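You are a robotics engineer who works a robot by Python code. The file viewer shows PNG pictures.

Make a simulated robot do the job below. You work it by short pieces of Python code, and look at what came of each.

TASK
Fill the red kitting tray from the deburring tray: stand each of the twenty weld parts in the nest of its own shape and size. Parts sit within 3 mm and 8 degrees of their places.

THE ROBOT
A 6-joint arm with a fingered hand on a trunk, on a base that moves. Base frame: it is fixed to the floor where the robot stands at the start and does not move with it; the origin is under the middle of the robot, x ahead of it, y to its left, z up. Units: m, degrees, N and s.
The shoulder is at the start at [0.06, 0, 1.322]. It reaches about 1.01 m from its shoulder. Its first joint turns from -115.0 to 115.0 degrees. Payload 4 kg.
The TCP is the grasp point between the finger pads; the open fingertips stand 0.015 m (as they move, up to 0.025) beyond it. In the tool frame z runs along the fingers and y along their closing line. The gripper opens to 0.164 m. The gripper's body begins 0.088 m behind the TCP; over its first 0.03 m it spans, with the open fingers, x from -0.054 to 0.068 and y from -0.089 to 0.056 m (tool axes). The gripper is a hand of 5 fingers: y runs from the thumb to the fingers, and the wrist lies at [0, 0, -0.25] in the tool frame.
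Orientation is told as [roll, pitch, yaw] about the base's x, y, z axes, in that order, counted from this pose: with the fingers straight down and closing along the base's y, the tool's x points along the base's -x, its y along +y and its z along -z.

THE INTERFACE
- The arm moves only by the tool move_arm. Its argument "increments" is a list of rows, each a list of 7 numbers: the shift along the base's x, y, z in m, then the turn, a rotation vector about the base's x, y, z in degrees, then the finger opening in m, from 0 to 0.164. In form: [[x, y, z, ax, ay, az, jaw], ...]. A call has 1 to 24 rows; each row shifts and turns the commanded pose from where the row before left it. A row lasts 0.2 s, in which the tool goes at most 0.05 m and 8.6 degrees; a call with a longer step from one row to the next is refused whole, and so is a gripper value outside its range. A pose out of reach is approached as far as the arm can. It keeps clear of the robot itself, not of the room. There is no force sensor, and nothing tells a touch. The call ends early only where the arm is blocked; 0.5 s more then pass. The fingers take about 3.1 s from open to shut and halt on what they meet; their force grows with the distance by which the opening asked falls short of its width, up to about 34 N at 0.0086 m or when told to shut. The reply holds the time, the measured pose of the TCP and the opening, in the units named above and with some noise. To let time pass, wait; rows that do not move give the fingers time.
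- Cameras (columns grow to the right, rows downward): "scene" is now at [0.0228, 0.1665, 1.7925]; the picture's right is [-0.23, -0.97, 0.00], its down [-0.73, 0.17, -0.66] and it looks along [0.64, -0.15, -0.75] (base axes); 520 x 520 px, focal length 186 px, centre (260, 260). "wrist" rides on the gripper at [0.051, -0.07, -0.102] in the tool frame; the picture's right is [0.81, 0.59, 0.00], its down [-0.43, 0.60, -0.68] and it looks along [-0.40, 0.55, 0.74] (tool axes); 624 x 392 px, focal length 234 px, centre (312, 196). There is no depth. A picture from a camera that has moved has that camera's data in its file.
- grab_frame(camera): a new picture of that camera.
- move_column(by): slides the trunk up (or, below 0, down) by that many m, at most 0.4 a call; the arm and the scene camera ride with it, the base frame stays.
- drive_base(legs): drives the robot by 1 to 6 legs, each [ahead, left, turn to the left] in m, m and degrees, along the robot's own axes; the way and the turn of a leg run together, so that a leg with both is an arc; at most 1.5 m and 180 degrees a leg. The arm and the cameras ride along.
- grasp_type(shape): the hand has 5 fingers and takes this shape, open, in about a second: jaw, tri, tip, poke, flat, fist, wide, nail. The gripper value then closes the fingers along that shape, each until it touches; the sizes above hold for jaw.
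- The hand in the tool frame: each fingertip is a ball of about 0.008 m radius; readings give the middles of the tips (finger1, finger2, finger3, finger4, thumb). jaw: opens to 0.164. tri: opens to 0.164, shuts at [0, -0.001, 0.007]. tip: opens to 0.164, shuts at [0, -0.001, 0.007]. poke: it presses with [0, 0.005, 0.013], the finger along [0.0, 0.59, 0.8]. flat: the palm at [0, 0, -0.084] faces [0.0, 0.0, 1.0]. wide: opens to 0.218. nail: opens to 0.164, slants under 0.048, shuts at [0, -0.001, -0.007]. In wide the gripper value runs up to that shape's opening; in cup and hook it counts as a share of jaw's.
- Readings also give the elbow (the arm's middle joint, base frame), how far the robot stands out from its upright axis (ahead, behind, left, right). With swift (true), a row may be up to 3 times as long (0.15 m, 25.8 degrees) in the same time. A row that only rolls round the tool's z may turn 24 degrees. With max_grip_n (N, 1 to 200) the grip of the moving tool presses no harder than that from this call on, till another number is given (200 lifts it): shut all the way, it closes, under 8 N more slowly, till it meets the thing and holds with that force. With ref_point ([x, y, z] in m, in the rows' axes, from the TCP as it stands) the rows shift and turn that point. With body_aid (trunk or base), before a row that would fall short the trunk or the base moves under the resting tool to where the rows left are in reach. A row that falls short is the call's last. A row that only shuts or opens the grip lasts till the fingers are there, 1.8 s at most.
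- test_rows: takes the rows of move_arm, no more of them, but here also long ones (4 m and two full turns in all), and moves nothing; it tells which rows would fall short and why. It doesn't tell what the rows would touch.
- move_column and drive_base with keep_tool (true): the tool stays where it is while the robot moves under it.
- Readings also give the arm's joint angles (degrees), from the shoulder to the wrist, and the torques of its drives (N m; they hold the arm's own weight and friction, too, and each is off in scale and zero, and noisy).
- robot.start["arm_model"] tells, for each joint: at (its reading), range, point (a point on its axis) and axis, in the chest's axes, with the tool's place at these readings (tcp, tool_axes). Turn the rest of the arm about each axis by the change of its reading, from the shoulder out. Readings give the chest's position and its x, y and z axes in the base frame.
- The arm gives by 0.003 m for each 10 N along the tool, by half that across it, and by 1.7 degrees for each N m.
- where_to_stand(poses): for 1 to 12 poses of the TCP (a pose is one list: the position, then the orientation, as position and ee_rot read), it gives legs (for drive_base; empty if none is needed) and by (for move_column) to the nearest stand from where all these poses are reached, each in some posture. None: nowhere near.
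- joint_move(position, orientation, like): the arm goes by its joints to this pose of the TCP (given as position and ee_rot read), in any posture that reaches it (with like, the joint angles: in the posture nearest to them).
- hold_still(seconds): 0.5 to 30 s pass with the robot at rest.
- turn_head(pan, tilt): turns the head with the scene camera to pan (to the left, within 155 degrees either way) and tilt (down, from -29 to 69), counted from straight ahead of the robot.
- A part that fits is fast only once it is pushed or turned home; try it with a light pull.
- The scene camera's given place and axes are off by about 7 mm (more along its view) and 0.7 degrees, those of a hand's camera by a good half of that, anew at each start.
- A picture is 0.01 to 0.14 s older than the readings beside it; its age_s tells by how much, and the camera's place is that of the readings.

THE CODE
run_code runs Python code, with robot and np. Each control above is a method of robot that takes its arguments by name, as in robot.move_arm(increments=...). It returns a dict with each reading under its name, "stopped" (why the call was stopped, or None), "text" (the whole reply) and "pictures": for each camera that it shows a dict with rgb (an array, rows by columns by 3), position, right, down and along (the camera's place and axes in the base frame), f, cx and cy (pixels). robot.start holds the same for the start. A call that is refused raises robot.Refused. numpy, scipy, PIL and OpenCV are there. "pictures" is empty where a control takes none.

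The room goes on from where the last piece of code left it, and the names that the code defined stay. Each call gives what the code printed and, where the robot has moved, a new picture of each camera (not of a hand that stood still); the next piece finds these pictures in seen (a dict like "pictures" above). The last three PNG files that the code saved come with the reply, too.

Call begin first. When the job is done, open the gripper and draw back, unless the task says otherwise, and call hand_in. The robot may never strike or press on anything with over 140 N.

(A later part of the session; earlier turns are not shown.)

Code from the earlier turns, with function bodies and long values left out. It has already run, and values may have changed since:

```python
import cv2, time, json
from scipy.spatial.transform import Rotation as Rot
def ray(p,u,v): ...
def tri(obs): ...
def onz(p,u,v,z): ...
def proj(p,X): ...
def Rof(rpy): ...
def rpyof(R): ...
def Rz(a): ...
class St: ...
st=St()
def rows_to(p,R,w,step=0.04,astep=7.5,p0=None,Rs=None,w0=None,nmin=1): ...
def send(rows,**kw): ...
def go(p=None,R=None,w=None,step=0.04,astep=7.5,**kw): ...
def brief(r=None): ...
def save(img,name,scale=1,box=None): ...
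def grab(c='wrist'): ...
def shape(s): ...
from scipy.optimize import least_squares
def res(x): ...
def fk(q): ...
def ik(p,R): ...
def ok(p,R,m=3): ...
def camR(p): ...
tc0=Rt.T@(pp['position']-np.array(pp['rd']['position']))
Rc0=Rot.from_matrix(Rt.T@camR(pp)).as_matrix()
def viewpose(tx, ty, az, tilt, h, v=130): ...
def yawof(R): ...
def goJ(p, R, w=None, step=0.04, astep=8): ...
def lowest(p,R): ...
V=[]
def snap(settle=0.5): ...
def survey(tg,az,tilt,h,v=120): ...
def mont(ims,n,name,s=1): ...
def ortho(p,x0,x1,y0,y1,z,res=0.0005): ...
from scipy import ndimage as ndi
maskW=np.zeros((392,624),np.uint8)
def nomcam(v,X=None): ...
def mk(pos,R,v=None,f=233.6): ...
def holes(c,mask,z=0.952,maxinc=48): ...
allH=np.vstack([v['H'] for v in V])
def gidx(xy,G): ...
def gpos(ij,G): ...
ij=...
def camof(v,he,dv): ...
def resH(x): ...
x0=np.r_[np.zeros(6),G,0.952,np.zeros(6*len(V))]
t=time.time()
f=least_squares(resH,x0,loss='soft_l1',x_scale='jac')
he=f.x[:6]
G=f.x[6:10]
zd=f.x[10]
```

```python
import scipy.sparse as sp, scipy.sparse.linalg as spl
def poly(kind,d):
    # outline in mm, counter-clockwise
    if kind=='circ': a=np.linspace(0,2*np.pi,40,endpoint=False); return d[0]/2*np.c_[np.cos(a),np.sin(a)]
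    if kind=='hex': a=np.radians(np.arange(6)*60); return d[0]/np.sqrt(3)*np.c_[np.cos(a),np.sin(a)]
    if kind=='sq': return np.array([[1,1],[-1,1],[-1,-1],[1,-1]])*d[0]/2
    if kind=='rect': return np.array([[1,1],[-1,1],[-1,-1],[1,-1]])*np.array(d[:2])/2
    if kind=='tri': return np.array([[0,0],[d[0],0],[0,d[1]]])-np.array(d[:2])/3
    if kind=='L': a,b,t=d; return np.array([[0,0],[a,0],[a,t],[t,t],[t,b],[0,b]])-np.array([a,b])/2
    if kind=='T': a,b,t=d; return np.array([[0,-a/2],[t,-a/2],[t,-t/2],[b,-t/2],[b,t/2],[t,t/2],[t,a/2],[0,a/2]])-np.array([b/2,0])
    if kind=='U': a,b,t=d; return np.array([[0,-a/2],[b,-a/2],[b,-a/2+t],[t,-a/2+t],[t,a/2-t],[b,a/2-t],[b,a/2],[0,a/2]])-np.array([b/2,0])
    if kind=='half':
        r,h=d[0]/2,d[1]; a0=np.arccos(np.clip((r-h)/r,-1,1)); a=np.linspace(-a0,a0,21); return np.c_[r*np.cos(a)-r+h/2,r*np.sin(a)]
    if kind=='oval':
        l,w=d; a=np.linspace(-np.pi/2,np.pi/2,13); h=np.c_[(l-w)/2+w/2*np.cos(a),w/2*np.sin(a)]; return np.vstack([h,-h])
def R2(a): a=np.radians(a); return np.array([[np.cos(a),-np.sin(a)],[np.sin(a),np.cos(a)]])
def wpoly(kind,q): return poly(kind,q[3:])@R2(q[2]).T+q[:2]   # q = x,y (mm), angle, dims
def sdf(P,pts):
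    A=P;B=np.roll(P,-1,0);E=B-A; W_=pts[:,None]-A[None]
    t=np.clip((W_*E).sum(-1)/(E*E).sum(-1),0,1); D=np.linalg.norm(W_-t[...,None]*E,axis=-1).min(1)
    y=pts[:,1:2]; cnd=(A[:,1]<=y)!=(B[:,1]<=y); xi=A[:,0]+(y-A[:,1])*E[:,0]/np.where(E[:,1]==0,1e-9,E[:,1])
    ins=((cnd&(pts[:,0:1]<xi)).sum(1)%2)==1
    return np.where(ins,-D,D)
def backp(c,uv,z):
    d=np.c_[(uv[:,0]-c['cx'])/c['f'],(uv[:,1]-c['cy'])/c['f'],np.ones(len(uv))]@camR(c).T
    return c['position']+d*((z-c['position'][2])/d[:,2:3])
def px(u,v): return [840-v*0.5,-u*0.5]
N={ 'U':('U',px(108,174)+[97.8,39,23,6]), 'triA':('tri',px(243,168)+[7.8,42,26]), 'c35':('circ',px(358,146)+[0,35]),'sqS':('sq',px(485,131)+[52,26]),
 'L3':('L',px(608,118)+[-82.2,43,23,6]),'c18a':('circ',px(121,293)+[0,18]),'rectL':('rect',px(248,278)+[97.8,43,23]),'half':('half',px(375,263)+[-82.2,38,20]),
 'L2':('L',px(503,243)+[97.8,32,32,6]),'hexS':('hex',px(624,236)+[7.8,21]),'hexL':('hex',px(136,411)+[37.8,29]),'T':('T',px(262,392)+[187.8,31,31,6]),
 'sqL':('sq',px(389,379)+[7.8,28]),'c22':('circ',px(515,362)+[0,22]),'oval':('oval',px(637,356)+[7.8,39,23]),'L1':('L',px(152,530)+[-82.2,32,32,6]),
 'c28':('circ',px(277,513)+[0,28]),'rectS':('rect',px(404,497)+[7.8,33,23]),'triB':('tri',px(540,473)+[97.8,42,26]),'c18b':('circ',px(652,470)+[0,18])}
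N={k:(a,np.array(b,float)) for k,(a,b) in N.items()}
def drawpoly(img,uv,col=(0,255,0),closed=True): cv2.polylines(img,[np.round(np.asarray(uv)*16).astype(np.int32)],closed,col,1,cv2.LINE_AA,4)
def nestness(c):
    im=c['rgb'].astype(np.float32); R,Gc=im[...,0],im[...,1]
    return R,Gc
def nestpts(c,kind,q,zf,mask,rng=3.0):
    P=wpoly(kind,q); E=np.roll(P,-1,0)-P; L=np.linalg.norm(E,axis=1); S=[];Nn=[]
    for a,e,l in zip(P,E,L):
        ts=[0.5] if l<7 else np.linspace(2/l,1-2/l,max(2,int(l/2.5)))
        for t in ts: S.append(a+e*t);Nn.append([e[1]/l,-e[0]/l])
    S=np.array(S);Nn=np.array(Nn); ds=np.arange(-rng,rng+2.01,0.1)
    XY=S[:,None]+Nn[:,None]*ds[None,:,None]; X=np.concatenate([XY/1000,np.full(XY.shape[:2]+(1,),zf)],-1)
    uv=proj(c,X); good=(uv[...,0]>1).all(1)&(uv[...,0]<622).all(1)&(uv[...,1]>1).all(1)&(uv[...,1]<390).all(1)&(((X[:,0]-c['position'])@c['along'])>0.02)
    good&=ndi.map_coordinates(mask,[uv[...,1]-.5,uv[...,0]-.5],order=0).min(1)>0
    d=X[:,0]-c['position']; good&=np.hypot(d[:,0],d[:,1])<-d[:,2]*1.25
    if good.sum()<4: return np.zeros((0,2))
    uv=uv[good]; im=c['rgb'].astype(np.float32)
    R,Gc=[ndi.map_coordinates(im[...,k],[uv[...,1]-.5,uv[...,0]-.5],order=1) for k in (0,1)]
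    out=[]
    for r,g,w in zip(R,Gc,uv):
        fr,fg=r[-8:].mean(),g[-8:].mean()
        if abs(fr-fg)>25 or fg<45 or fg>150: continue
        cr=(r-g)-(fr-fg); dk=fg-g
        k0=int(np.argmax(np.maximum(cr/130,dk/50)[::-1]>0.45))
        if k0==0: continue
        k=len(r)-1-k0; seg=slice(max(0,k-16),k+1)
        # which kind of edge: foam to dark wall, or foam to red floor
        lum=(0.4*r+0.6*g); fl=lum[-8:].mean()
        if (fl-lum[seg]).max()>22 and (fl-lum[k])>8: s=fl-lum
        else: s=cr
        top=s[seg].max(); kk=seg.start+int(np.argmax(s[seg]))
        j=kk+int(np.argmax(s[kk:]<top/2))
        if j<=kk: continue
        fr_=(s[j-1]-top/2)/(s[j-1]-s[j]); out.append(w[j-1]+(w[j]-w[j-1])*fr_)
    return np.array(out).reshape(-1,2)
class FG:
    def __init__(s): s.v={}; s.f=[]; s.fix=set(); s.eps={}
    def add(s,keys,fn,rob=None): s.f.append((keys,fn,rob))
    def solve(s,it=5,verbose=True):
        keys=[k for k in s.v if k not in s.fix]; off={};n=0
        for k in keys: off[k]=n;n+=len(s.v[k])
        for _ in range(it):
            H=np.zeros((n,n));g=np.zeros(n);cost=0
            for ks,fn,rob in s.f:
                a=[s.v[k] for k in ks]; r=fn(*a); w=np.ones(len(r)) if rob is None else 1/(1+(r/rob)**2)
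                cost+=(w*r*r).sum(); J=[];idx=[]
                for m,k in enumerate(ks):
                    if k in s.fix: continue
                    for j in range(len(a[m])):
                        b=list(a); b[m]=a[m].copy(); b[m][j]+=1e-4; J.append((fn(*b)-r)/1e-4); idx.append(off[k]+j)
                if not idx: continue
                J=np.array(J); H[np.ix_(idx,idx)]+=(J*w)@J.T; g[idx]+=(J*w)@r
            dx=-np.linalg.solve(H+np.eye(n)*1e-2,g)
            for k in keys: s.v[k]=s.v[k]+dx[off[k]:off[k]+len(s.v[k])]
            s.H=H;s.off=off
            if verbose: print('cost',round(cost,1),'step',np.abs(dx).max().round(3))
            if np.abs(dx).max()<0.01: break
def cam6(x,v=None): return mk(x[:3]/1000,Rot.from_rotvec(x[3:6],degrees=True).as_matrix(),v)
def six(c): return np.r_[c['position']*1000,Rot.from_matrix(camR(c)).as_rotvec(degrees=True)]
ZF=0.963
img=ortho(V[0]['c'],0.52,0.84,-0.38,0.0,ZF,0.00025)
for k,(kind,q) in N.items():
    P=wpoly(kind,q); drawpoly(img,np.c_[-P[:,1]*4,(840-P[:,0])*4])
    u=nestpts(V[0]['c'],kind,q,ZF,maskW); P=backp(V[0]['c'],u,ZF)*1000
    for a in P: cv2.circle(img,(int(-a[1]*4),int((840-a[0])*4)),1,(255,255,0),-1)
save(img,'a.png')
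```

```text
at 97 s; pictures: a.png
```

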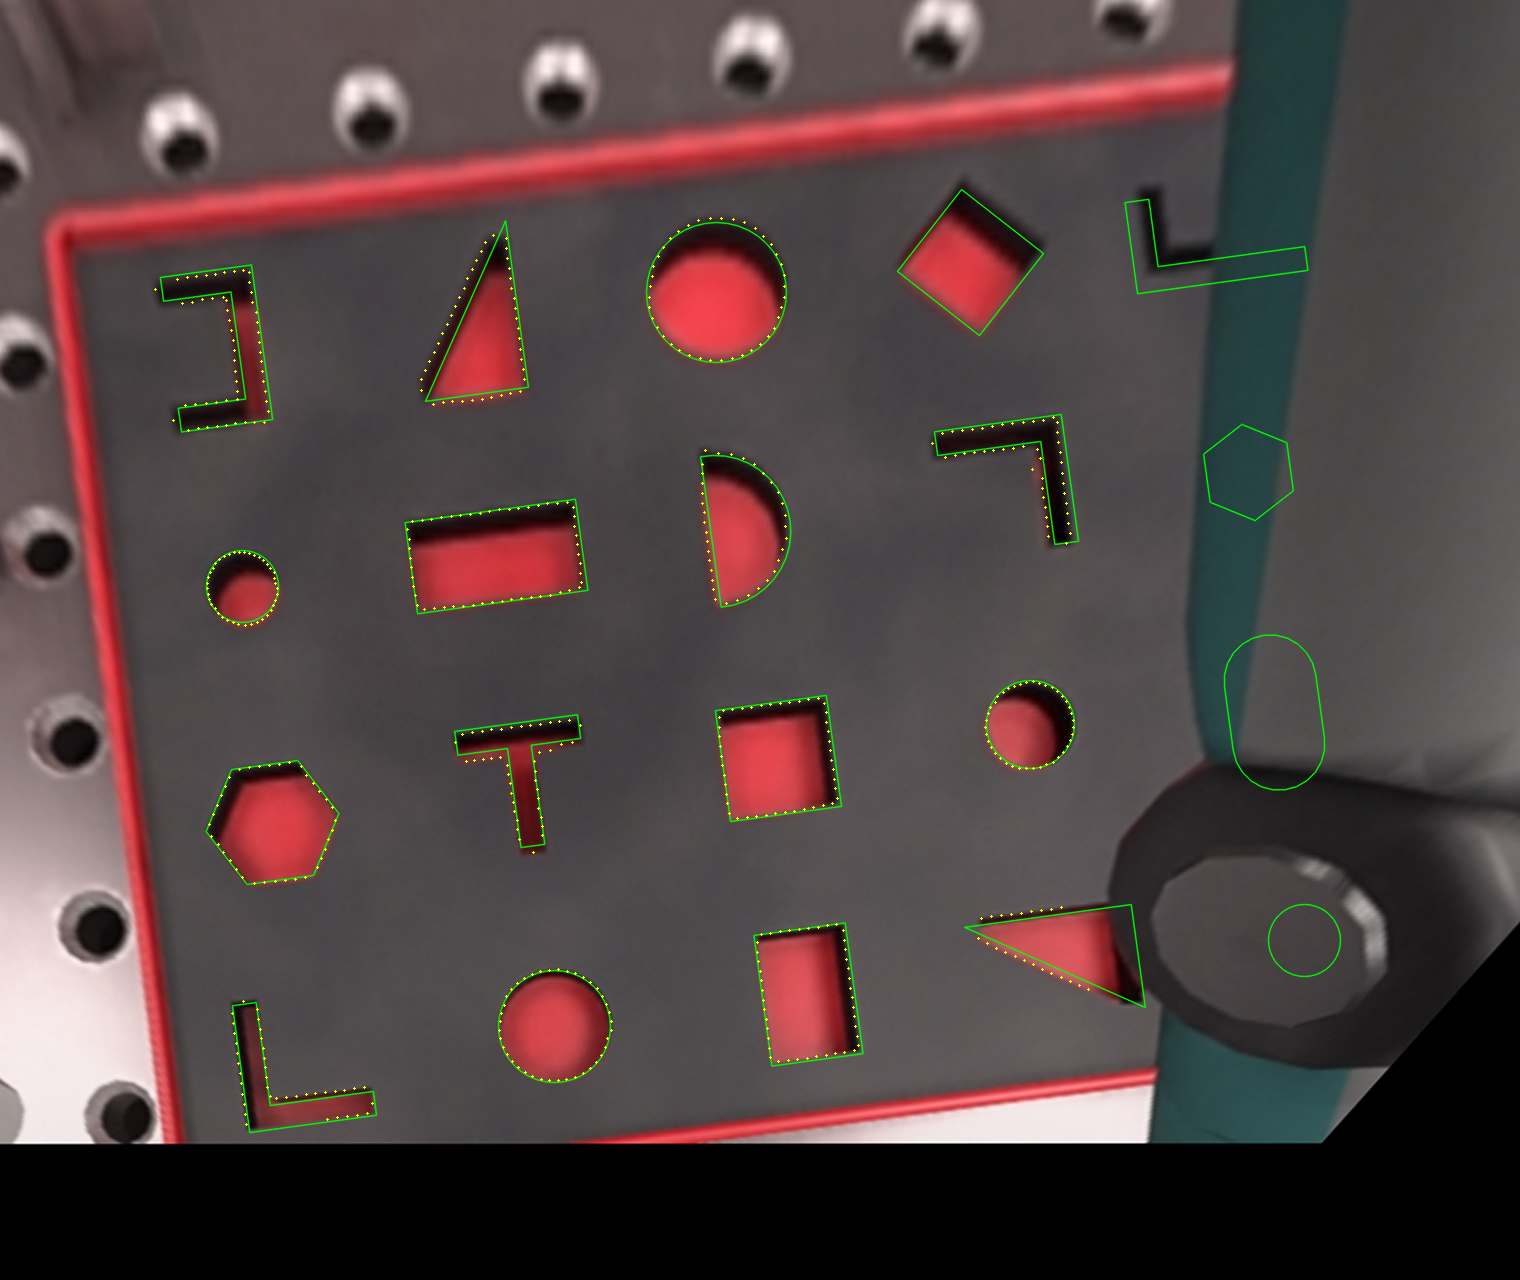

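```python
def camx(v,he,dv):
    Rt=Rot.from_rotvec(dv[3:6],degrees=True).as_matrix()@v['R']; pt=v['tcp']+dv[:3]/1000
    return mk(pt+Rt@(tc0+he[:3]/1000),Rt@Rot.from_rotvec(he[3:6],degrees=True).as_matrix()@Rc0,v)
def rdev(v):
    rd=v['rd']; return np.r_[(np.array(rd['position'])-v['tcp'])*1000,Rot.from_matrix(Rof(rd['ee_rot'])@v['R'].T).as_rotvec(degrees=True)]
M={'he':np.r_[he[:3]*1000,np.degrees(he[3:])],'G':np.array([G[0]*1000,G[1]*1000,G[2],zd*1000]),'zf':np.array([963.])}
for k,(kind,q) in N.items(): M['n'+k]=q.copy()
M['nL3'][:2]+=[2,-3]
for i,v in enumerate(V): M[i]=np.r_[v['dv'][:3]*1000,np.degrees(v['dv'][3:])]
def gridP(ij,G): return np.c_[G[:2]+50*ij@R2(G[2]).T,np.full(len(ij),G[3])]/1000
def addholes(fg,key,v,c,mask):
    H=holes(c,mask,z=M['G'][3]/1000)
    if not len(H): return 0
    g=(H[:,2:4]*1000-M['G'][:2])@R2(M['G'][2])/50; ij=np.round(g); k=np.linalg.norm(g-ij,axis=1)<0.12
    if k.sum()==0: return 0
    ij=ij[k];uv=H[k,:2]
    fg.add(['he',key,'G'],lambda he,dv,G:(proj(camx(v,he,dv),gridP(ij,G))-uv).ravel()/0.12,2.)
    return int(k.sum())
def addnests(fg,key,v,c,mask,names,rng=3.0):
    n=0
    for k in names:
        kind=N[k][0]; uv=nestpts(c,kind,M['n'+k],M['zf'][0]/1000,mask,rng)
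        if len(uv)<5: continue
        n+=1
        fg.add(['he',key,'zf','n'+k],lambda he,dv,zf,q,uv=uv,kind=kind:sdf(wpoly(kind,q),backp(camx(v,he,dv),uv,zf[0]/1000)[:,:2]*1000)/0.6,1.)
    return n
def BA(V,it=4):
    fg=FG(); fg.v=M
    fg.add(['he'],lambda he:he/np.array([5,5,5,.5,.5,.5]))
    for i,v in enumerate(V):
        c=camx(v,M['he'],M[i]); addholes(fg,i,v,c,maskW); addnests(fg,i,v,c,maskW,N)
        m=rdev(v)*np.array([.5,.5,0,.5,.5,.5])
        fg.add([i],lambda dv,m=m:(dv-m)/np.array([1,1,1,.12,.12,.12]))
    fg.solve(it); return fg
t=time.time()
fg=BA(V,3); fg=BA(V,3); print(time.time()-t)
for k in M:
    if isinstance(k,str): print(k,M[k].round(2))
for i,v in enumerate(V): print(i,M[i].round(2),rdev(v).round(1))
```

```text
cost 2675.2 step 4.989
cost 1234.8 step 2.876
cost 584.3 step 2.529
cost 1129.7 step 3.371
cost 708.3 step 3.979
cost 669.8 step 4.827
30.057809591293335
he [-3.7  -0.88  0.13  0.42  0.11 -0.15]
G [1013.1   -15.25    7.77  953.72]
zf [968.]
nU [747.34 -55.66  97.    38.58  23.07   6.31]
ntriA [ 751.46 -121.08    7.32   45.81   28.63]
nc35 [ 762.46 -179.39   -3.25   33.62]
nsqS [ 770.36 -241.24   52.18   26.66]
nL3 [ 778.36 -303.14  -82.49   41.22   21.56    6.4 ]
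nc18a [689.22 -63.03   2.62  17.4 ]
nrectL [ 697.16 -124.85   97.18   41.36   21.68]
nhalf [ 704.97 -186.61  -82.9    37.     19.45]
nL2 [ 713.1  -248.66   97.38   31.29   31.08    6.27]
nhexS [ 720.82 -310.48    7.38   20.54]
nhexL [631.71 -70.26  37.32  28.33]
nT [ 639.79 -132.18  187.56   31.03   30.82    6.3 ]
nsqL [ 647.54 -194.      7.26   26.56]
nc22 [ 655.45 -255.89   -7.58   21.27]
noval [ 663.31 -317.81    7.34   39.08   21.53]
nL1 [574.1  -77.59 -82.89  31.22  31.2    6.44]
nc28 [ 582.23 -139.49    4.9    27.4 ]
nrectS [ 590.08 -201.3     7.29   31.57   21.63]
ntriB [ 601.67 -265.99   96.95   46.7    28.39]
nc18b [ 605.77 -325.15    7.74   17.21]
0 [-1.37 -1.16  0.91  0.01  0.13 -0.14] [-2.2  0.2 -0.8  0.   0.1 -0.2]
1 [ 0.26 -3.44  1.4   0.05  0.23 -0.16] [ 1.  -3.3 -0.3 -0.1  0.2 -0.2]
2 [ 1.57 -0.16  1.26 -0.01  0.17 -0.16] [ 2.   0.1 -0.6 -0.   0.2 -0.2]
3 [-0.71  2.29  0.15  0.04  0.12 -0.13] [-0.2  1.8 -1.7  0.   0.1 -0.2]
4 [-0.96  2.18  1.28 -0.05  0.06 -0.17] [-1.2  2.3 -1.2  0.   0.1 -0.2]
5 [-1.27  0.91  1.6  -0.04  0.13 -0.15] [-0.9  0.7 -1.2  0.   0.1 -0.2]
6 [-1.66  0.73  0.09 -0.03  0.11 -0.13] [-1.8  0.9 -2.   0.   0.1 -0.3]
7 [ 1.26  0.27  1.06  0.01  0.05 -0.17] [ 1.9  1.1 -0.9  0.   0.1 -0.3]
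8 [-0.2  -0.   -0.    0.01  0.07 -0.2 ] [-0.4 -0.  -1.8  0.   0.1 -0.4]
9 [ 0.6   0.24  0.04  0.01  0.06 -0.15] [ 0.6 -0.4 -1.8  0.   0.1 -0.3]
10 [-0.05  0.6  -0.    0.04  0.03 -0.1 ] [-0.1  1.2 -1.   0.1  0.1 -0.2]
11 [-0.01 -0.36  0.51  0.01  0.01 -0.1 ] [-0.7  0.1 -2.2  0.1  0.1 -0.2]
12 [ 0.52  0.42 -0.19 -0.03 -0.08  0.  ] [ 0.2  1.  -3.5 -0.  -0.1 -0. ]
13 [-0.06  1.07 -0.   -0.02 -0.07  0.05] [-0.1  2.1 -1.8 -0.  -0.1  0.1]
14 [ 1.13 -0.36 -3.37 -0.03  0.02  0.2 ] [ 2.   0.8 -5.4 -0.  -0.1  0.1]
15 [ 1.14 -0.14 -1.11 -0.06 -0.1   0.06] [ 0.9 -0.5 -2.8 -0.  -0.1  0.1]
16 [ 0.46  0.01 -0.63 -0.02 -0.07  0.03] [ 0.9 -1.3 -2.5 -0.  -0.1  0.1]
17 [ 0.09  0.27  0.31 -0.03 -0.07  0.05] [-0.7  1.1 -1.9 -0.  -0.1  0.1]
18 [ 0.3   2.02 -0.89 -0.09 -0.03 -0.  ] [ 0.3  2.3 -2.4  0.  -0.1 -0. ]
19 [-1.21 -0.38 -0.58  0.07 -0.13  0.02] [ 0.8  0.2 -3.3 -0.  -0.2 -0. ]
20 [ 1.26 -0.25  0.42 -0.04 -0.07 -0.01] [ 1.6 -0.8 -1.3  0.1 -0.2 -0. ]
21 [ 1.43  0.01 -0.15 -0.03 -0.01  0.01] [ 1.3  0.9 -1.9  0.   0.  -0. ]
22 [-0.24 -1.82  0.15  0.05  0.03  0.03] [-0.7 -1.1 -2.4 -0.   0.  -0.1]
23 [ 1.22  1.66  0.29 -0.18  0.19  0.08] [ 2.7  3.7 -0.4 -0.3  0.3  0.1]
24 [-0.58  2.47  1.28 -0.19  0.19  0.08] [-0.1  2.8  0.  -0.4  0.2  0.2]
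25 [ 0.82  1.34 -0.08  0.04  0.02  0.09] [ 2.3  1.  -1.9 -0.  -0.   0.2]
26 [-1.04  2.33 -0.62 -0.03  0.    0.1 ] [-1.7  2.2 -2.6 -0.1  0.   0.2]
27 [-0.88 -1.79  0.16 -0.18  0.1   0.13] [-0.6 -2.2 -1.8 -0.1  0.   0.2]
28 [ 2.16 -1.44 -0.92 -0.09  0.07  0.09] [ 3.5 -1.8 -3.4 -0.1  0.   0.1]
29 [ 2.56  0.64 -2.36 -0.03 -0.06  0.05] [ 3.   1.1 -5.  -0.1  0.   0.1]
at 97 s; pictures: none, as the robot has not moved
```

```python
SIG=np.array([.55,.55,.55,.07,.07,.07])
def BA(V,it=4):
    fg=FG(); fg.v=M
    fg.add(['he'],lambda he:he/np.array([5,5,3,.5,.5,.5]))
    for i,v in enumerate(V):
        if i not in M: M[i]=rdev(v)
        c=camx(v,M['he'],M[i]); addholes(fg,i,v,c,maskW); addnests(fg,i,v,c,maskW,N)
        m=rdev(v); fg.add([i],lambda dv,m=m:(dv-m)/SIG)
    fg.solve(it); return fg
# a few leaning views fix the camera's height on the hand
for a in [(0.85,0.0,-170,22,0.25,140),(0.72,-0.15,-90,22,0.25,140),(0.8,-0.1,80,22,0.25,140),(0.8,-0.05,0,18,0.25,140),(0.88,0.15,80,20,0.24,140),(0.88,0.15,-90,20,0.24,140),(0.65,0.2,80,15,0.23,140),(0.65,0.2,-90,15,0.23,140)]:
    p,R=viewpose(*a); print(a,ok(p,R),lowest(p,R).round(3),ik(p,R))
    if not ok(p,R) or abs(ik(p,R)[5])<12: continue
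    try:
        goJ(np.r_[st.p[:2],1.09],Rof([0,0,yawof(st.R)])); goJ(np.r_[p[:2],1.09],Rof([0,0,a[2]-54])); r=goJ(p,R)
    except AssertionError as e: print(e); continue
    if r['stopped']: break
    V.append(snap())
goJ(np.r_[st.p[:2],1.09],Rof([0,0,yawof(st.R)]))
fg=BA(V,3); fg=BA(V,2)
for k in ['he','G','zf']: print(k,M[k].round(2))
for i,v in enumerate(V):
    v['c']=camx(v,M['he'],M[i])
    if i>=30: print(i,M[i].round(2),rdev(v).round(1))
```

```text
(0.85, 0.0, -170, 22, 0.25, 140) True 1.038 [  2.422   35.5213   0.     118.3481  45.2426   6.516   87.4003]
(0.72, -0.15, -90, 22, 0.25, 140) True 1.038 [ 31.0974  39.7227   0.     109.5896  26.6352  45.6855   1.6452]
(0.8, -0.1, 80, 22, 0.25, 140) True 1.038 [ -0.4765  42.2878   0.     104.3245 -33.0057  42.5503 -89.1494]
(0.8, -0.05, 0, 18, 0.25, 140) True 1.049 [  4.8347  48.2977   0.      90.3414  -1.7355  59.3125 -39.7132]
(0.88, 0.15, 80, 20, 0.24, 140) True 1.034 [-22.1054  57.968    0.      73.8985 -19.4346  60.5424 -82.4254]
(0.88, 0.15, -90, 20, 0.24, 140) True 1.034 [-5.4041 50.0806  0.     89.6287 30.2828 42.4724 36.446 ]
(0.65, 0.2, 80, 15, 0.23, 140) True 1.038 [-35.9762  36.1234   0.     118.1717 -17.0458  37.8503 -65.4225]
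(0.65, 0.2, -90, 15, 0.23, 140) True 1.038 [-20.8345  30.3242   0.     130.8835  47.1978  19.25    29.9516]
cost 2433.6 step 5.929
cost 974.5 step 2.387
cost 915.2 step 4.499
cost 931.9 step 0.223
cost 921.0 step 0.703
he [-3.75 -0.66  4.68  0.43  0.06 -0.13]
G [1013.26  -15.27    7.74  947.32]
zf [961.68]
30 [ 0.79  0.02 -2.32  0.15 -0.37  0.09] [ 0.6 -0.5 -1.7  0.1 -0.4  0.2]
31 [ 1.21  1.03 -2.07  0.17  0.39  0.05] [ 0.3  1.  -1.6  0.2  0.5  0. ]
32 [ 0.47  1.86 -1.45  0.2  -0.09 -0.26] [ 0.2  2.6 -1.   0.2 -0.1 -0.4]
33 [ 1.26  1.36 -1.49  0.02  0.27 -0.29] [ 1.   1.9 -1.6  0.1  0.3 -0.3]
34 [ 0.92  2.41 -2.43 -0.07 -0.27 -0.09] [ 0.2  2.2 -1.9 -0.1 -0.3 -0.1]
35 [ 1.78  1.08 -2.46 -0.04  0.15 -0.07] [ 1.8  1.1 -2.5 -0.   0.1 -0.1]
36 [ 2.02  0.91 -1.66  0.12 -0.22 -0.07] [ 2.   0.9 -1.7  0.1 -0.2 -0.1]
at 144 s; pictures: scene, wrist
```

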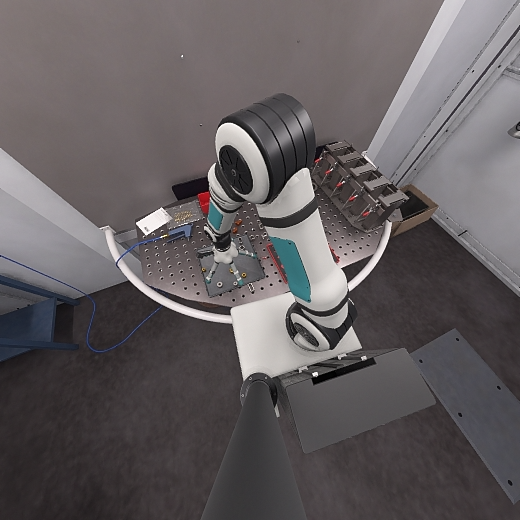

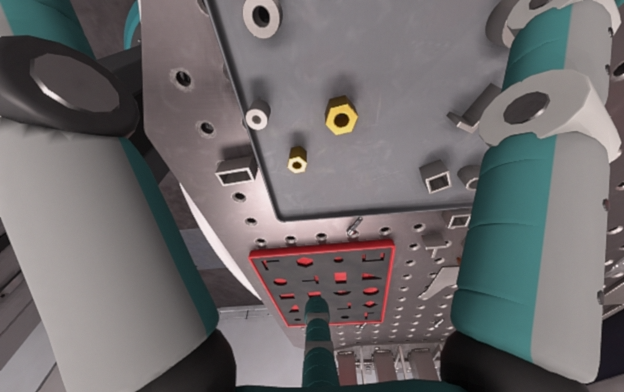

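```python
ZT=0.950
def mosaic(Vs,x0,x1,y0,y1,z,res):
    best=None
    for v in Vs:
        c=v['c']; o=ortho(c,x0,x1,y0,y1,z,res); m=ortho({**c,'rgb':maskW*255},x0,x1,y0,y1,z,res)>200
        xs=np.arange(x1,x0,-res);ys=np.arange(y1,y0,-res); X,Y=np.meshgrid(xs,ys,indexing='ij')
        d=np.hypot(X-c['position'][0],Y-c['position'][1])/(c['position'][2]-z); d[~m]=9
        if best is None: best=d;out=o
        else: k=d<best; out[k]=o[k]; best=np.minimum(best,d)
    return out
img=mosaic(V,0.5,1.05,-0.15,0.4,0.972,0.000333333)
for x in np.arange(0.5,1.05,0.05): cv2.putText(img,'%d'%round(x*1000),(0,int((1.05-x)*3000)),0,0.5,(255,255,0)); 
for y in np.arange(-0.15,0.4,0.05): cv2.putText(img,'%d'%round(y*1000),(int((0.4-y)*3000),15),0,0.5,(255,255,0))
save(img,'a.png')
```

```text
at 144 s; pictures: a.png
```

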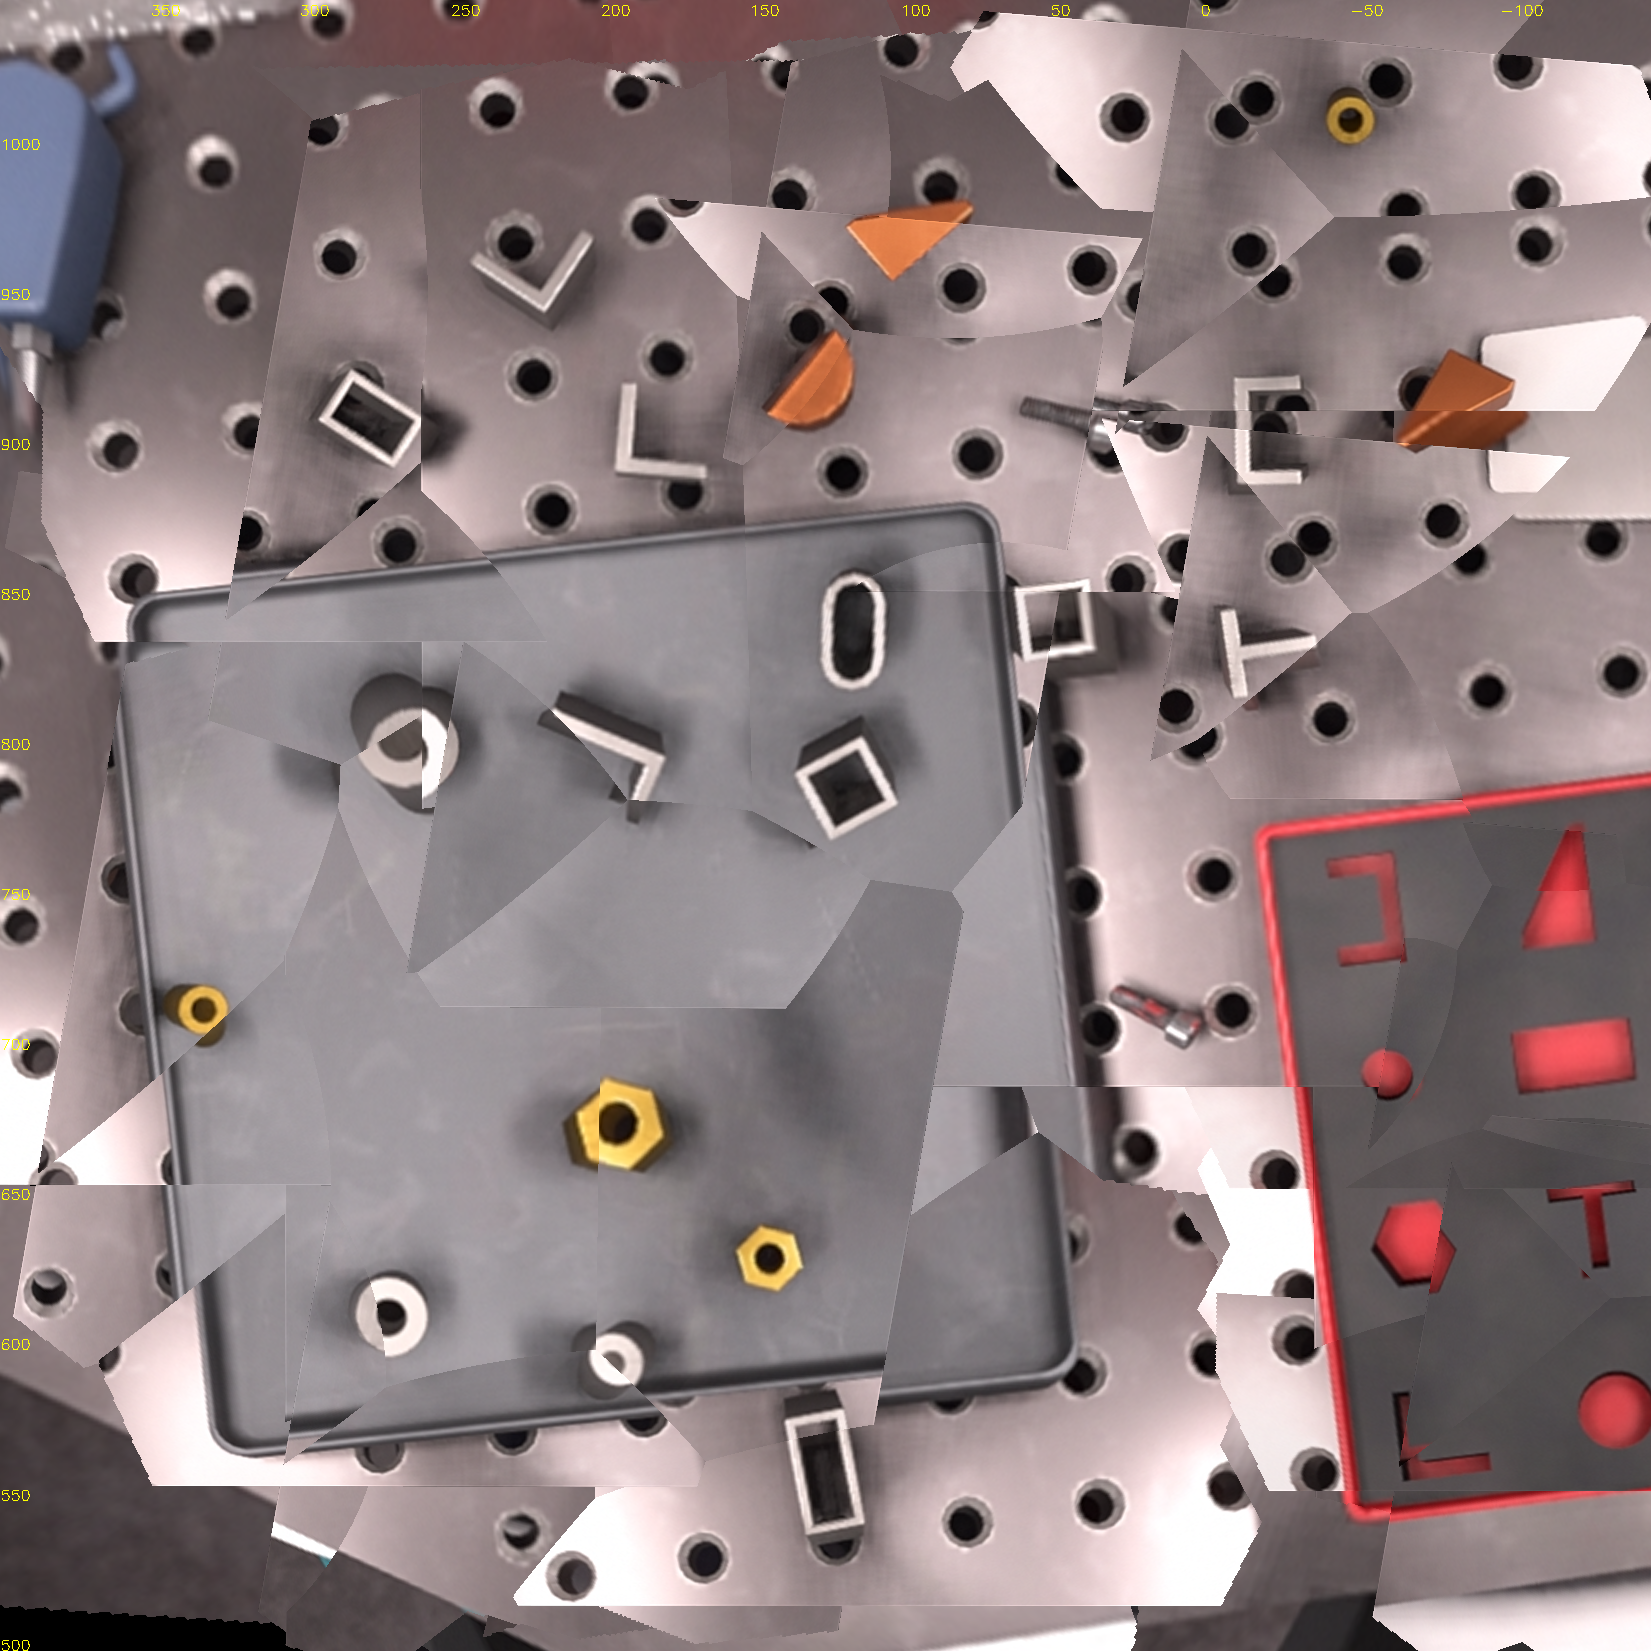

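```python
def pp_(u,v): return [1050-v/3,400-u/3]
# name: kind, x,y,angle, dims ; inner outline
PT={'U':('U',pp_(1268,430)+[-89,37,21,4.5],None),'triA':('tri',pp_(904,236)+[-47,40,24],None),'triB':('tri',pp_(1456,391)+[150,40,24],None),
'c35':('circ',pp_(413,748)+[0,32],('circ',[16])),'c28':('circ',pp_(391,1314)+[0,26],('circ',[12])),'c22':('circ',pp_(617,1359)+[0,20],('circ',[8])),
'c18a':('circ',pp_(203,1009)+[0,16],('circ',[8])),'c18b':('circ',pp_(1350,119)+[0,16],('circ',[8])),
'hexL':('hex',pp_(618,1124)+[15,27],('circ',[13])),'hexS':('hex',pp_(769,1258)+[22,19],('circ',[10])),
'sqL':('sq',pp_(846,786)+[30,25],('sq',[19])),'sqS':('sq',pp_(1055,620)+[7,25],('sq',[19])),
'rectL':('rect',pp_(825,1473)+[10,40,20],('rect',[34,14])),'rectS':('rect',pp_(373,418)+[56,30,20],('rect',[24,14])),
'oval':('oval',pp_(853,630)+[0,38,20],('oval',[32,14])),'half':('half',pp_(815,385)+[-132,35,18],None),
'L1':('L',pp_(663,430)+[-94,30,30,4.5],None),'L2':('L',pp_(535,256)+[-35,30,30,4.5],None),'L3':('L',pp_(597,757)+[65,40,20,4.5],None),
'T':('T',pp_(1272,647)+[-80,30,30,4.5],None)}
PM={k:dict(kind=a,q=np.array(b,float),inner=None if c is None else (c[0],np.array(c[1],float)),h=24.) for k,(a,b,c) in PT.items()}
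ONTRAY=['c35','c28','c22','c18a','hexL','hexS','sqL','oval','L3']
for k in PM: PM[k]['zt']=976. if k in ONTRAY else 974.
def inside(P,pts):
    A=P;B=np.roll(P,-1,0);E=B-A; y=pts[:,1:2]; cnd=(A[:,1]<=y)!=(B[:,1]<=y); xi=A[:,0]+(y-A[:,1])*E[:,0]/np.where(E[:,1]==0,1e-9,E[:,1])
    return ((cnd&(pts[:,0:1]<xi)).sum(1)%2)==1
def edgesamples(P,step=2.,m=1.5):
    E=np.roll(P,-1,0)-P; L=np.linalg.norm(E,axis=1); I=[];T=[]
    for i,l in enumerate(L):
        ts=[0.5] if l<5.5 else np.linspace(m/l,1-m/l,max(2,int(l/step)))
        for t in ts: I.append(i);T.append(t)
    return np.array(I),np.array(T)
def atsamp(P,I,T): return P[I]+(np.roll(P,-1,0)-P)[I]*T[:,None]
def gradsearch(im,uv,n,rng,sig=0.6,wsig=None):
    ds=np.arange(-rng-2,rng+2.01,0.2); tt=np.c_[-n[:,1],n[:,0]]
    pr=0
    for o in (-0.8,0,0.8):
        W_=uv[:,None]+n[:,None]*ds[None,:,None]+tt[:,None]*o
        pr=pr+np.stack([ndi.map_coordinates(im[...,k],[W_[...,1]-.5,W_[...,0]-.5],order=1,mode='nearest') for k in range(3)],-1)/3
    g=ndi.gaussian_filter1d(pr,sig/0.2,axis=1,order=1)/0.2
    g=np.sqrt((g**2*[.3,.5,.2]).sum(-1))
    pk=(g>np.roll(g,1,1))&(g>=np.roll(g,-1,1))&(np.abs(ds)<=rng)
    sc=g*pk*np.exp(-ds**2/(2*(wsig or rng*0.7)**2)); k=sc.argmax(1); k=np.clip(k,1,len(ds)-2); a=np.arange(len(k))
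    g0,g1,g2=g[a,k-1],g[a,k],g[a,k+1]; den=g0-2*g1+g2; d=ds[k]+0.2*np.where(np.abs(den)>1e-6,0.5*(g0-g2)/np.where(den==0,1,den),0).clip(-1,1)
    return d,np.where(sc.max(1)>0,g1,0)
def inmask(mask,uv):
    ok_=(uv[:,0]>3)&(uv[:,0]<621)&(uv[:,1]>3)&(uv[:,1]<389)
    return ok_&(ndi.map_coordinates(mask,[uv[:,1]-.5,uv[:,0]-.5],order=0)>0)
def topP(m,q,zt,din,which):
    P=wpoly(m['kind'],q) if which==0 else wpoly(m['inner'][0],np.r_[q[:3],din])
    return P
def addtop(fg,key,v,c,mask,k,rng,maxinc=50):
    m=PM[k]; q=M['p'+k]; zt=M['z'+k][0]; din=M.get('i'+k); d=np.r_[q[:2],zt]/1000-c['position']
    if np.degrees(np.arctan2(np.hypot(*d[:2]),-d[2]))>maxinc or d@c['along']<0.03: return 0
    im=c['rgb'].astype(np.float32); tot=0
    for which in ([0,1] if m['inner'] else [0]):
        P=topP(m,q,zt,din,which); I,T=edgesamples(P)
        f3=lambda P,T,z,I=I:np.c_[atsamp(P,I,T),np.full(len(I),z)]/1000
        uv=proj(c,f3(P,T,zt)); t=proj(c,f3(P,T+0.01,zt))-uv; t/=np.linalg.norm(t,axis=1)[:,None]; n=np.c_[t[:,1],-t[:,0]]
        dd,g=gradsearch(im,uv,n,rng); good=inmask(mask,uv)&(g>5)
        if good.sum()<0.5*len(I): continue
        tgt=(uv+n*dd[:,None])[good];n=n[good];w=np.minimum(1,g[good]/20)/0.5; tot+=1
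        def fn(he,dv,q,zt,din=None,I=I[good],T=T[good],tgt=tgt,n=n,w=w,which=which):
            P=topP(m,q,zt,din,which); X=np.c_[atsamp(P,I,T),np.full(len(I),zt[0])]/1000
            return ((proj(camx(v,he,dv),X)-tgt)*n).sum(1)*w
        fg.add(['he',key,'p'+k,'z'+k]+(['i'+k] if which else []),fn,1.2)
    return tot
for k,m in PM.items():
    M['p'+k]=m['q'].copy(); M['z'+k]=np.array([m['zt']])
    if m['inner']: M['i'+k]=m['inner'][1].copy()
def fitparts(names,views,rng):
    for k in names:
        fg=FG(); ks=['he','p'+k,'z'+k]+(['i'+k] if PM[k]['inner'] else [])+list(views); fg.v={a:M[a] for a in ks}; fg.fix=set(['he']+list(views))
        q0=M['p'+k].copy(); fg.add(['p'+k],lambda q:(q-q0)/3)
        PM[k]['views']=[i for i in views if addtop(fg,i,V[i],V[i]['c'],maskW,k,rng)]
        fg.solve(3,False); M.update(fg.v)
for rng in (3,2.5,2,1.5): fitparts(PM,range(len(V)),rng)
for k in PM: print(k,M['p'+k].round(1),M['z'+k].round(1),M.get('i'+k),PM[k]['views'])
def tile(k,c,z=None,S=32,res=0.00025):
    q=M['p'+k];z=M['z'+k][0]/1000; o=ortho(c,(q[0]-S)/1000,(q[0]+S)/1000-1e-9,(q[1]-S)/1000,(q[1]+S)/1000-1e-9,z,res)[:256,:256].copy()
    P=wpoly(PM[k]['kind'],q); drawpoly(o,np.c_[(q[1]+S-P[:,1]),(q[0]+S-P[:,0])]*4); cv2.putText(o,k,(2,14),0,0.5,(255,255,0)); return o
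def bestv(k): 
    return sorted(PM[k]['views'],key=lambda i:np.hypot(*(V[i]['c']['position'][:2]*1000-M['p'+k][:2])))
mont([tile(k,V[bestv(k)[0]]['c']) for k in PM],5,'a.png')
```

```text
U [906.7 -22.7 -88.8  35.9  21.9   4.9] [973.5] None [4, 6, 16, 17, 18, 28, 31, 32, 34]
triA [972.1  97.5 -49.2  42.2  25.5] [973.2] None [6, 16, 29, 32, 33, 34]
triB [917.5 -81.3 149.6  45.4  22.1] [973.5] None [4, 17, 18, 28, 31, 32]
c35 [801.3 263.7   0.1  31.6] [977.7] [15.795] [8, 9, 13, 15, 33]
c28 [612.7 269.6  -0.   25.3] [978.4] [11.9949] [10, 12, 13, 35, 36]
c22 [596.7 194.7   0.1  19.6] [977.7] [8.1544] [10, 11, 12, 35, 36]
c18a [714.  333.8   0.1  15.5] [977.4] [7.8822] [9, 10, 13, 35]
c18b [1010.4  -50.    -0.    15.3] [973.6] [8.086] [5, 17, 28]
hexL [674.4 193.1  14.1  26.5] [977.6] [13.5525] [9, 10, 11, 12, 14, 35, 36]
hexS [630.9 143.8  15.2  18.9] [977.2] [9.5149] [10, 11, 12, 35, 36]
sqL [789.5 117.9  28.2  24.8] [977.2] [18.8123] [8, 14, 31, 33, 34, 36]
sqS [843.5  48.5   7.   24.9] [973.5] [18.7207] [4, 16, 27, 29, 31, 32, 34]
rectL [559.6 125.3  10.7  39.8  20.1] [973.2] [34.092  13.8069] [10, 11, 12, 35, 36]
rectS [910.3 276.5  56.9  29.7  19.6] [973.4] [24.0774 14.0023] [7, 15, 33]
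oval [840.4 115.6  -1.9  37.4  19.9] [977.5] [31.1784 13.5087] [8, 14, 16, 29, 33, 34]
half [ 920.8  126.5 -128.7   35.3   17.4] [973.2] None [6, 7, 15, 16, 29, 33, 34]
L1 [906.3 179.1 -95.1  29.7  29.4   4.7] [973.2] None [6, 7, 8, 15, 29, 33, 34]
L2 [966.  222.5 -33.3  29.9  29.7   4.9] [973.5] None [6, 7, 15, 29, 33, 34]
L3 [798.5 200.6  67.1  39.6  19.7   4.8] [977.2] None [8, 9, 14, 15, 33, 34]
T [834.2 -23.5 -81.7  29.2  29.8   4.8] [973.5] None [4, 18, 27, 31, 32, 34]
at 144 s; pictures: a.png
```

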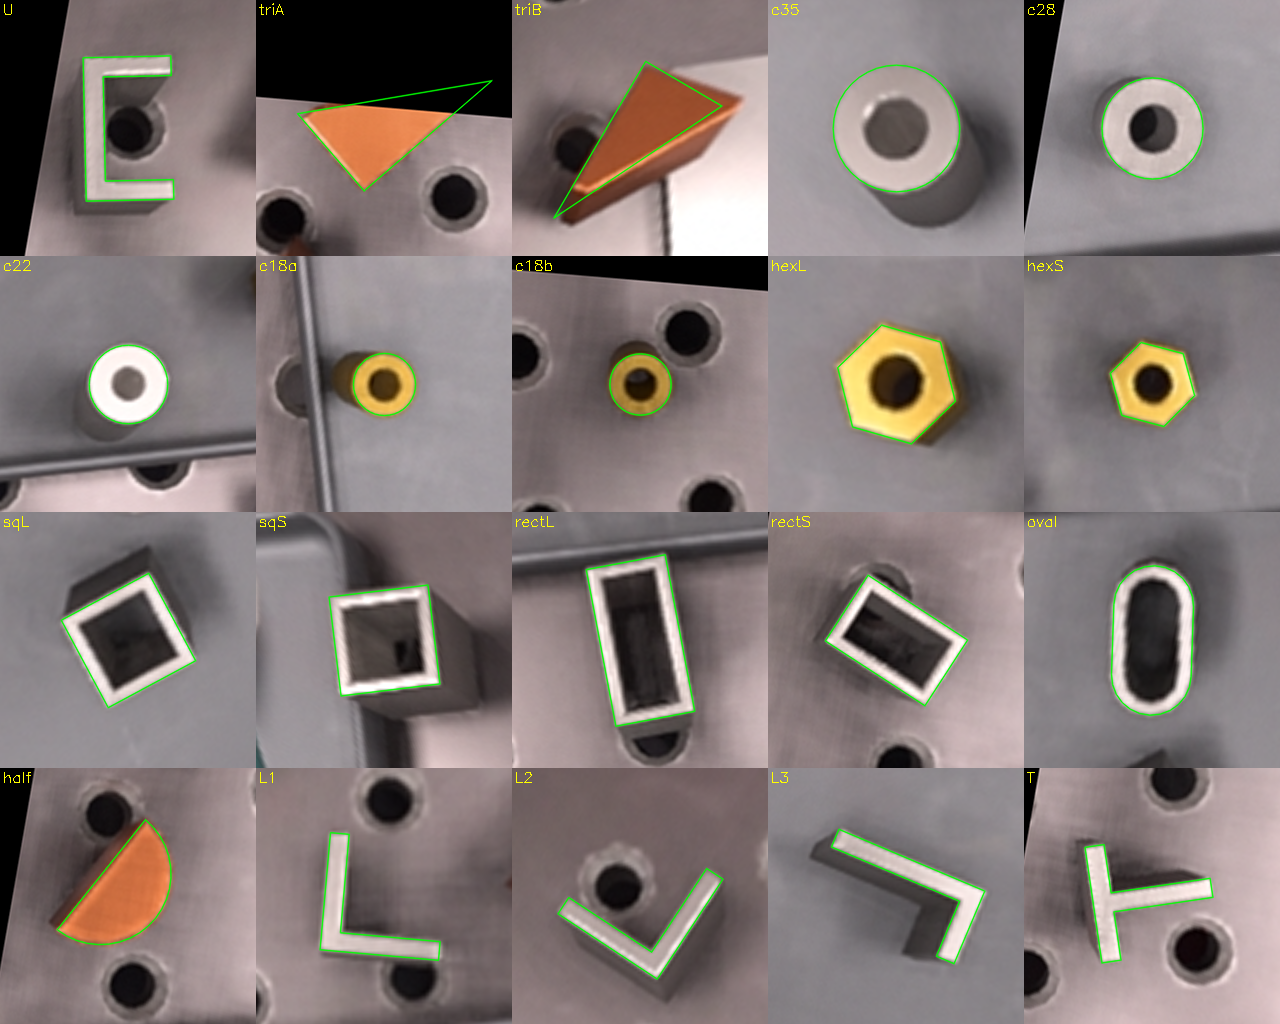

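```python
goJ([0.72,0.18,1.09],Rof([0,0,-100]))
FT={};ims=[]
for s in ['tri','tip']:
    shape(s); FT[s]=[]
    for w in [0.07,0.05,0.04,0.03,0.02,0.01,0.0,0.02,0.04]:
        r=go(w=w); r=robot.hold_still(seconds=0.5); st.last=r; FT[s].append((w,r['width'],np.array(r['fingertips'])*1000)); print(s,w,r['width'],(np.array(r['fingertips'])*1000).round(1).tolist())
        if len(FT[s]) in (3,5,7):
            p=grab(); c=mk(tc0+M['he'][:3]/1000,Rot.from_rotvec(M['he'][3:],degrees=True).as_matrix()@Rc0)
            im=cv2.resize(p['rgb'],None,fx=3,fy=3,interpolation=cv2.INTER_CUBIC)
            for t in r['fingertips']:
                u=proj(c,t)*3; d=np.linalg.norm(t-c['position']); cv2.circle(im,(int(u[0]),int(u[1])),int(3*233.6*0.008/d),(255,255,0),1)
            ims.append(im[300:900,640:1240])
mont(ims,3,'a.png')
```

```text
tri 0.07 0.0698 [[110.1, -35.8, -9.0], [25.3, 34.0, 6.8], [-24.8, 34.6, 6.9], [-113.0, -35.8, -10.5], [0.0, -43.8, 7.4]]
tri 0.05 0.0494 [[111.1, -35.5, -8.8], [19.1, 25.7, 6.2], [-18.1, 26.9, 7.2], [-113.4, -37.1, -10.8], [-0.8, -32.6, 7.5]]
tri 0.04 0.0385 [[110.0, -35.2, -7.3], [16.1, 21.9, 6.9], [-16.3, 22.8, 7.0], [-113.4, -37.5, -11.1], [0.2, -26.8, 6.9]]
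tri 0.03 0.0309 [[109.8, -35.0, -8.3], [14.3, 18.9, 6.1], [-13.7, 18.2, 6.5], [-113.2, -35.8, -11.6], [0.2, -23.1, 5.9]]
tri 0.02 0.0192 [[112.2, -36.4, -11.2], [10.1, 13.8, 6.4], [-10.3, 14.5, 6.3], [-111.4, -36.3, -10.2], [-0.1, -16.8, 5.9]]
tri 0.01 0.0097 [[111.8, -35.7, -10.0], [8.3, 11.0, 5.8], [-7.8, 9.3, 6.2], [-110.2, -36.3, -7.8], [0.7, -12.5, 7.3]]
tri 0.0 0.0 [[101.9, -32.6, -2.2], [5.8, 5.5, 7.7], [-4.4, 4.5, 9.9], [-100.0, -31.6, 0.7], [-0.5, -3.2, 4.5]]
tri 0.02 0.0198 [[112.3, -35.0, -9.7], [10.3, 13.8, 6.2], [-10.9, 15.4, 6.5], [-112.3, -36.9, -11.2], [-0.2, -17.7, 7.6]]
tri 0.04 0.0401 [[112.3, -35.0, -9.7], [16.5, 23.6, 6.1], [-15.3, 23.1, 6.3], [-112.3, -36.9, -11.2], [-0.1, -28.3, 7.6]]
tip 0.07 0.0697 [[111.0, -35.5, -9.3], [25.2, 33.5, 6.7], [-25.2, 34.9, 5.7], [-112.9, -37.0, -10.7], [0.4, -42.9, 6.9]]
tip 0.05 0.0498 [[113.1, -36.4, -10.4], [18.5, 26.9, 6.5], [-18.9, 26.5, 6.3], [-109.9, -35.7, -8.5], [-0.6, -33.4, 7.1]]
tip 0.04 0.0406 [[113.2, -36.8, -10.7], [17.4, 21.8, 7.1], [-16.0, 22.8, 5.3], [-111.2, -36.0, -9.3], [-0.3, -28.4, 5.7]]
tip 0.03 0.0304 [[113.1, -36.7, -10.5], [14.3, 17.6, 5.5], [-13.0, 18.7, 5.6], [-111.7, -35.3, -11.4], [-0.9, -22.8, 7.1]]
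tip 0.02 0.0197 [[110.8, -35.8, -9.8], [10.6, 13.9, 6.3], [-9.8, 14.0, 6.3], [-114.1, -37.0, -11.2], [0.0, -17.7, 6.9]]
tip 0.01 0.0085 [[111.9, -35.8, -10.6], [8.3, 10.1, 7.7], [-7.8, 11.0, 7.0], [-112.0, -36.9, -10.5], [0.0, -13.4, 6.6]]
tip 0.0 0.0 [[100.9, -32.9, -2.4], [5.6, 3.4, 9.0], [-5.8, 3.0, 9.8], [-102.1, -32.8, -2.7], [-0.3, -3.1, 4.8]]
tip 0.02 0.0182 [[112.9, -37.1, -10.9], [11.0, 13.7, 7.7], [-9.7, 14.3, 6.9], [-112.2, -35.7, -9.7], [0.1, -17.0, 6.8]]
tip 0.04 0.0383 [[112.9, -37.1, -10.9], [15.8, 22.2, 7.1], [-15.8, 22.8, 6.9], [-112.2, -35.7, -9.7], [-0.5, -26.7, 6.5]]
at 180 s; pictures: scene, wrist, a.png
```

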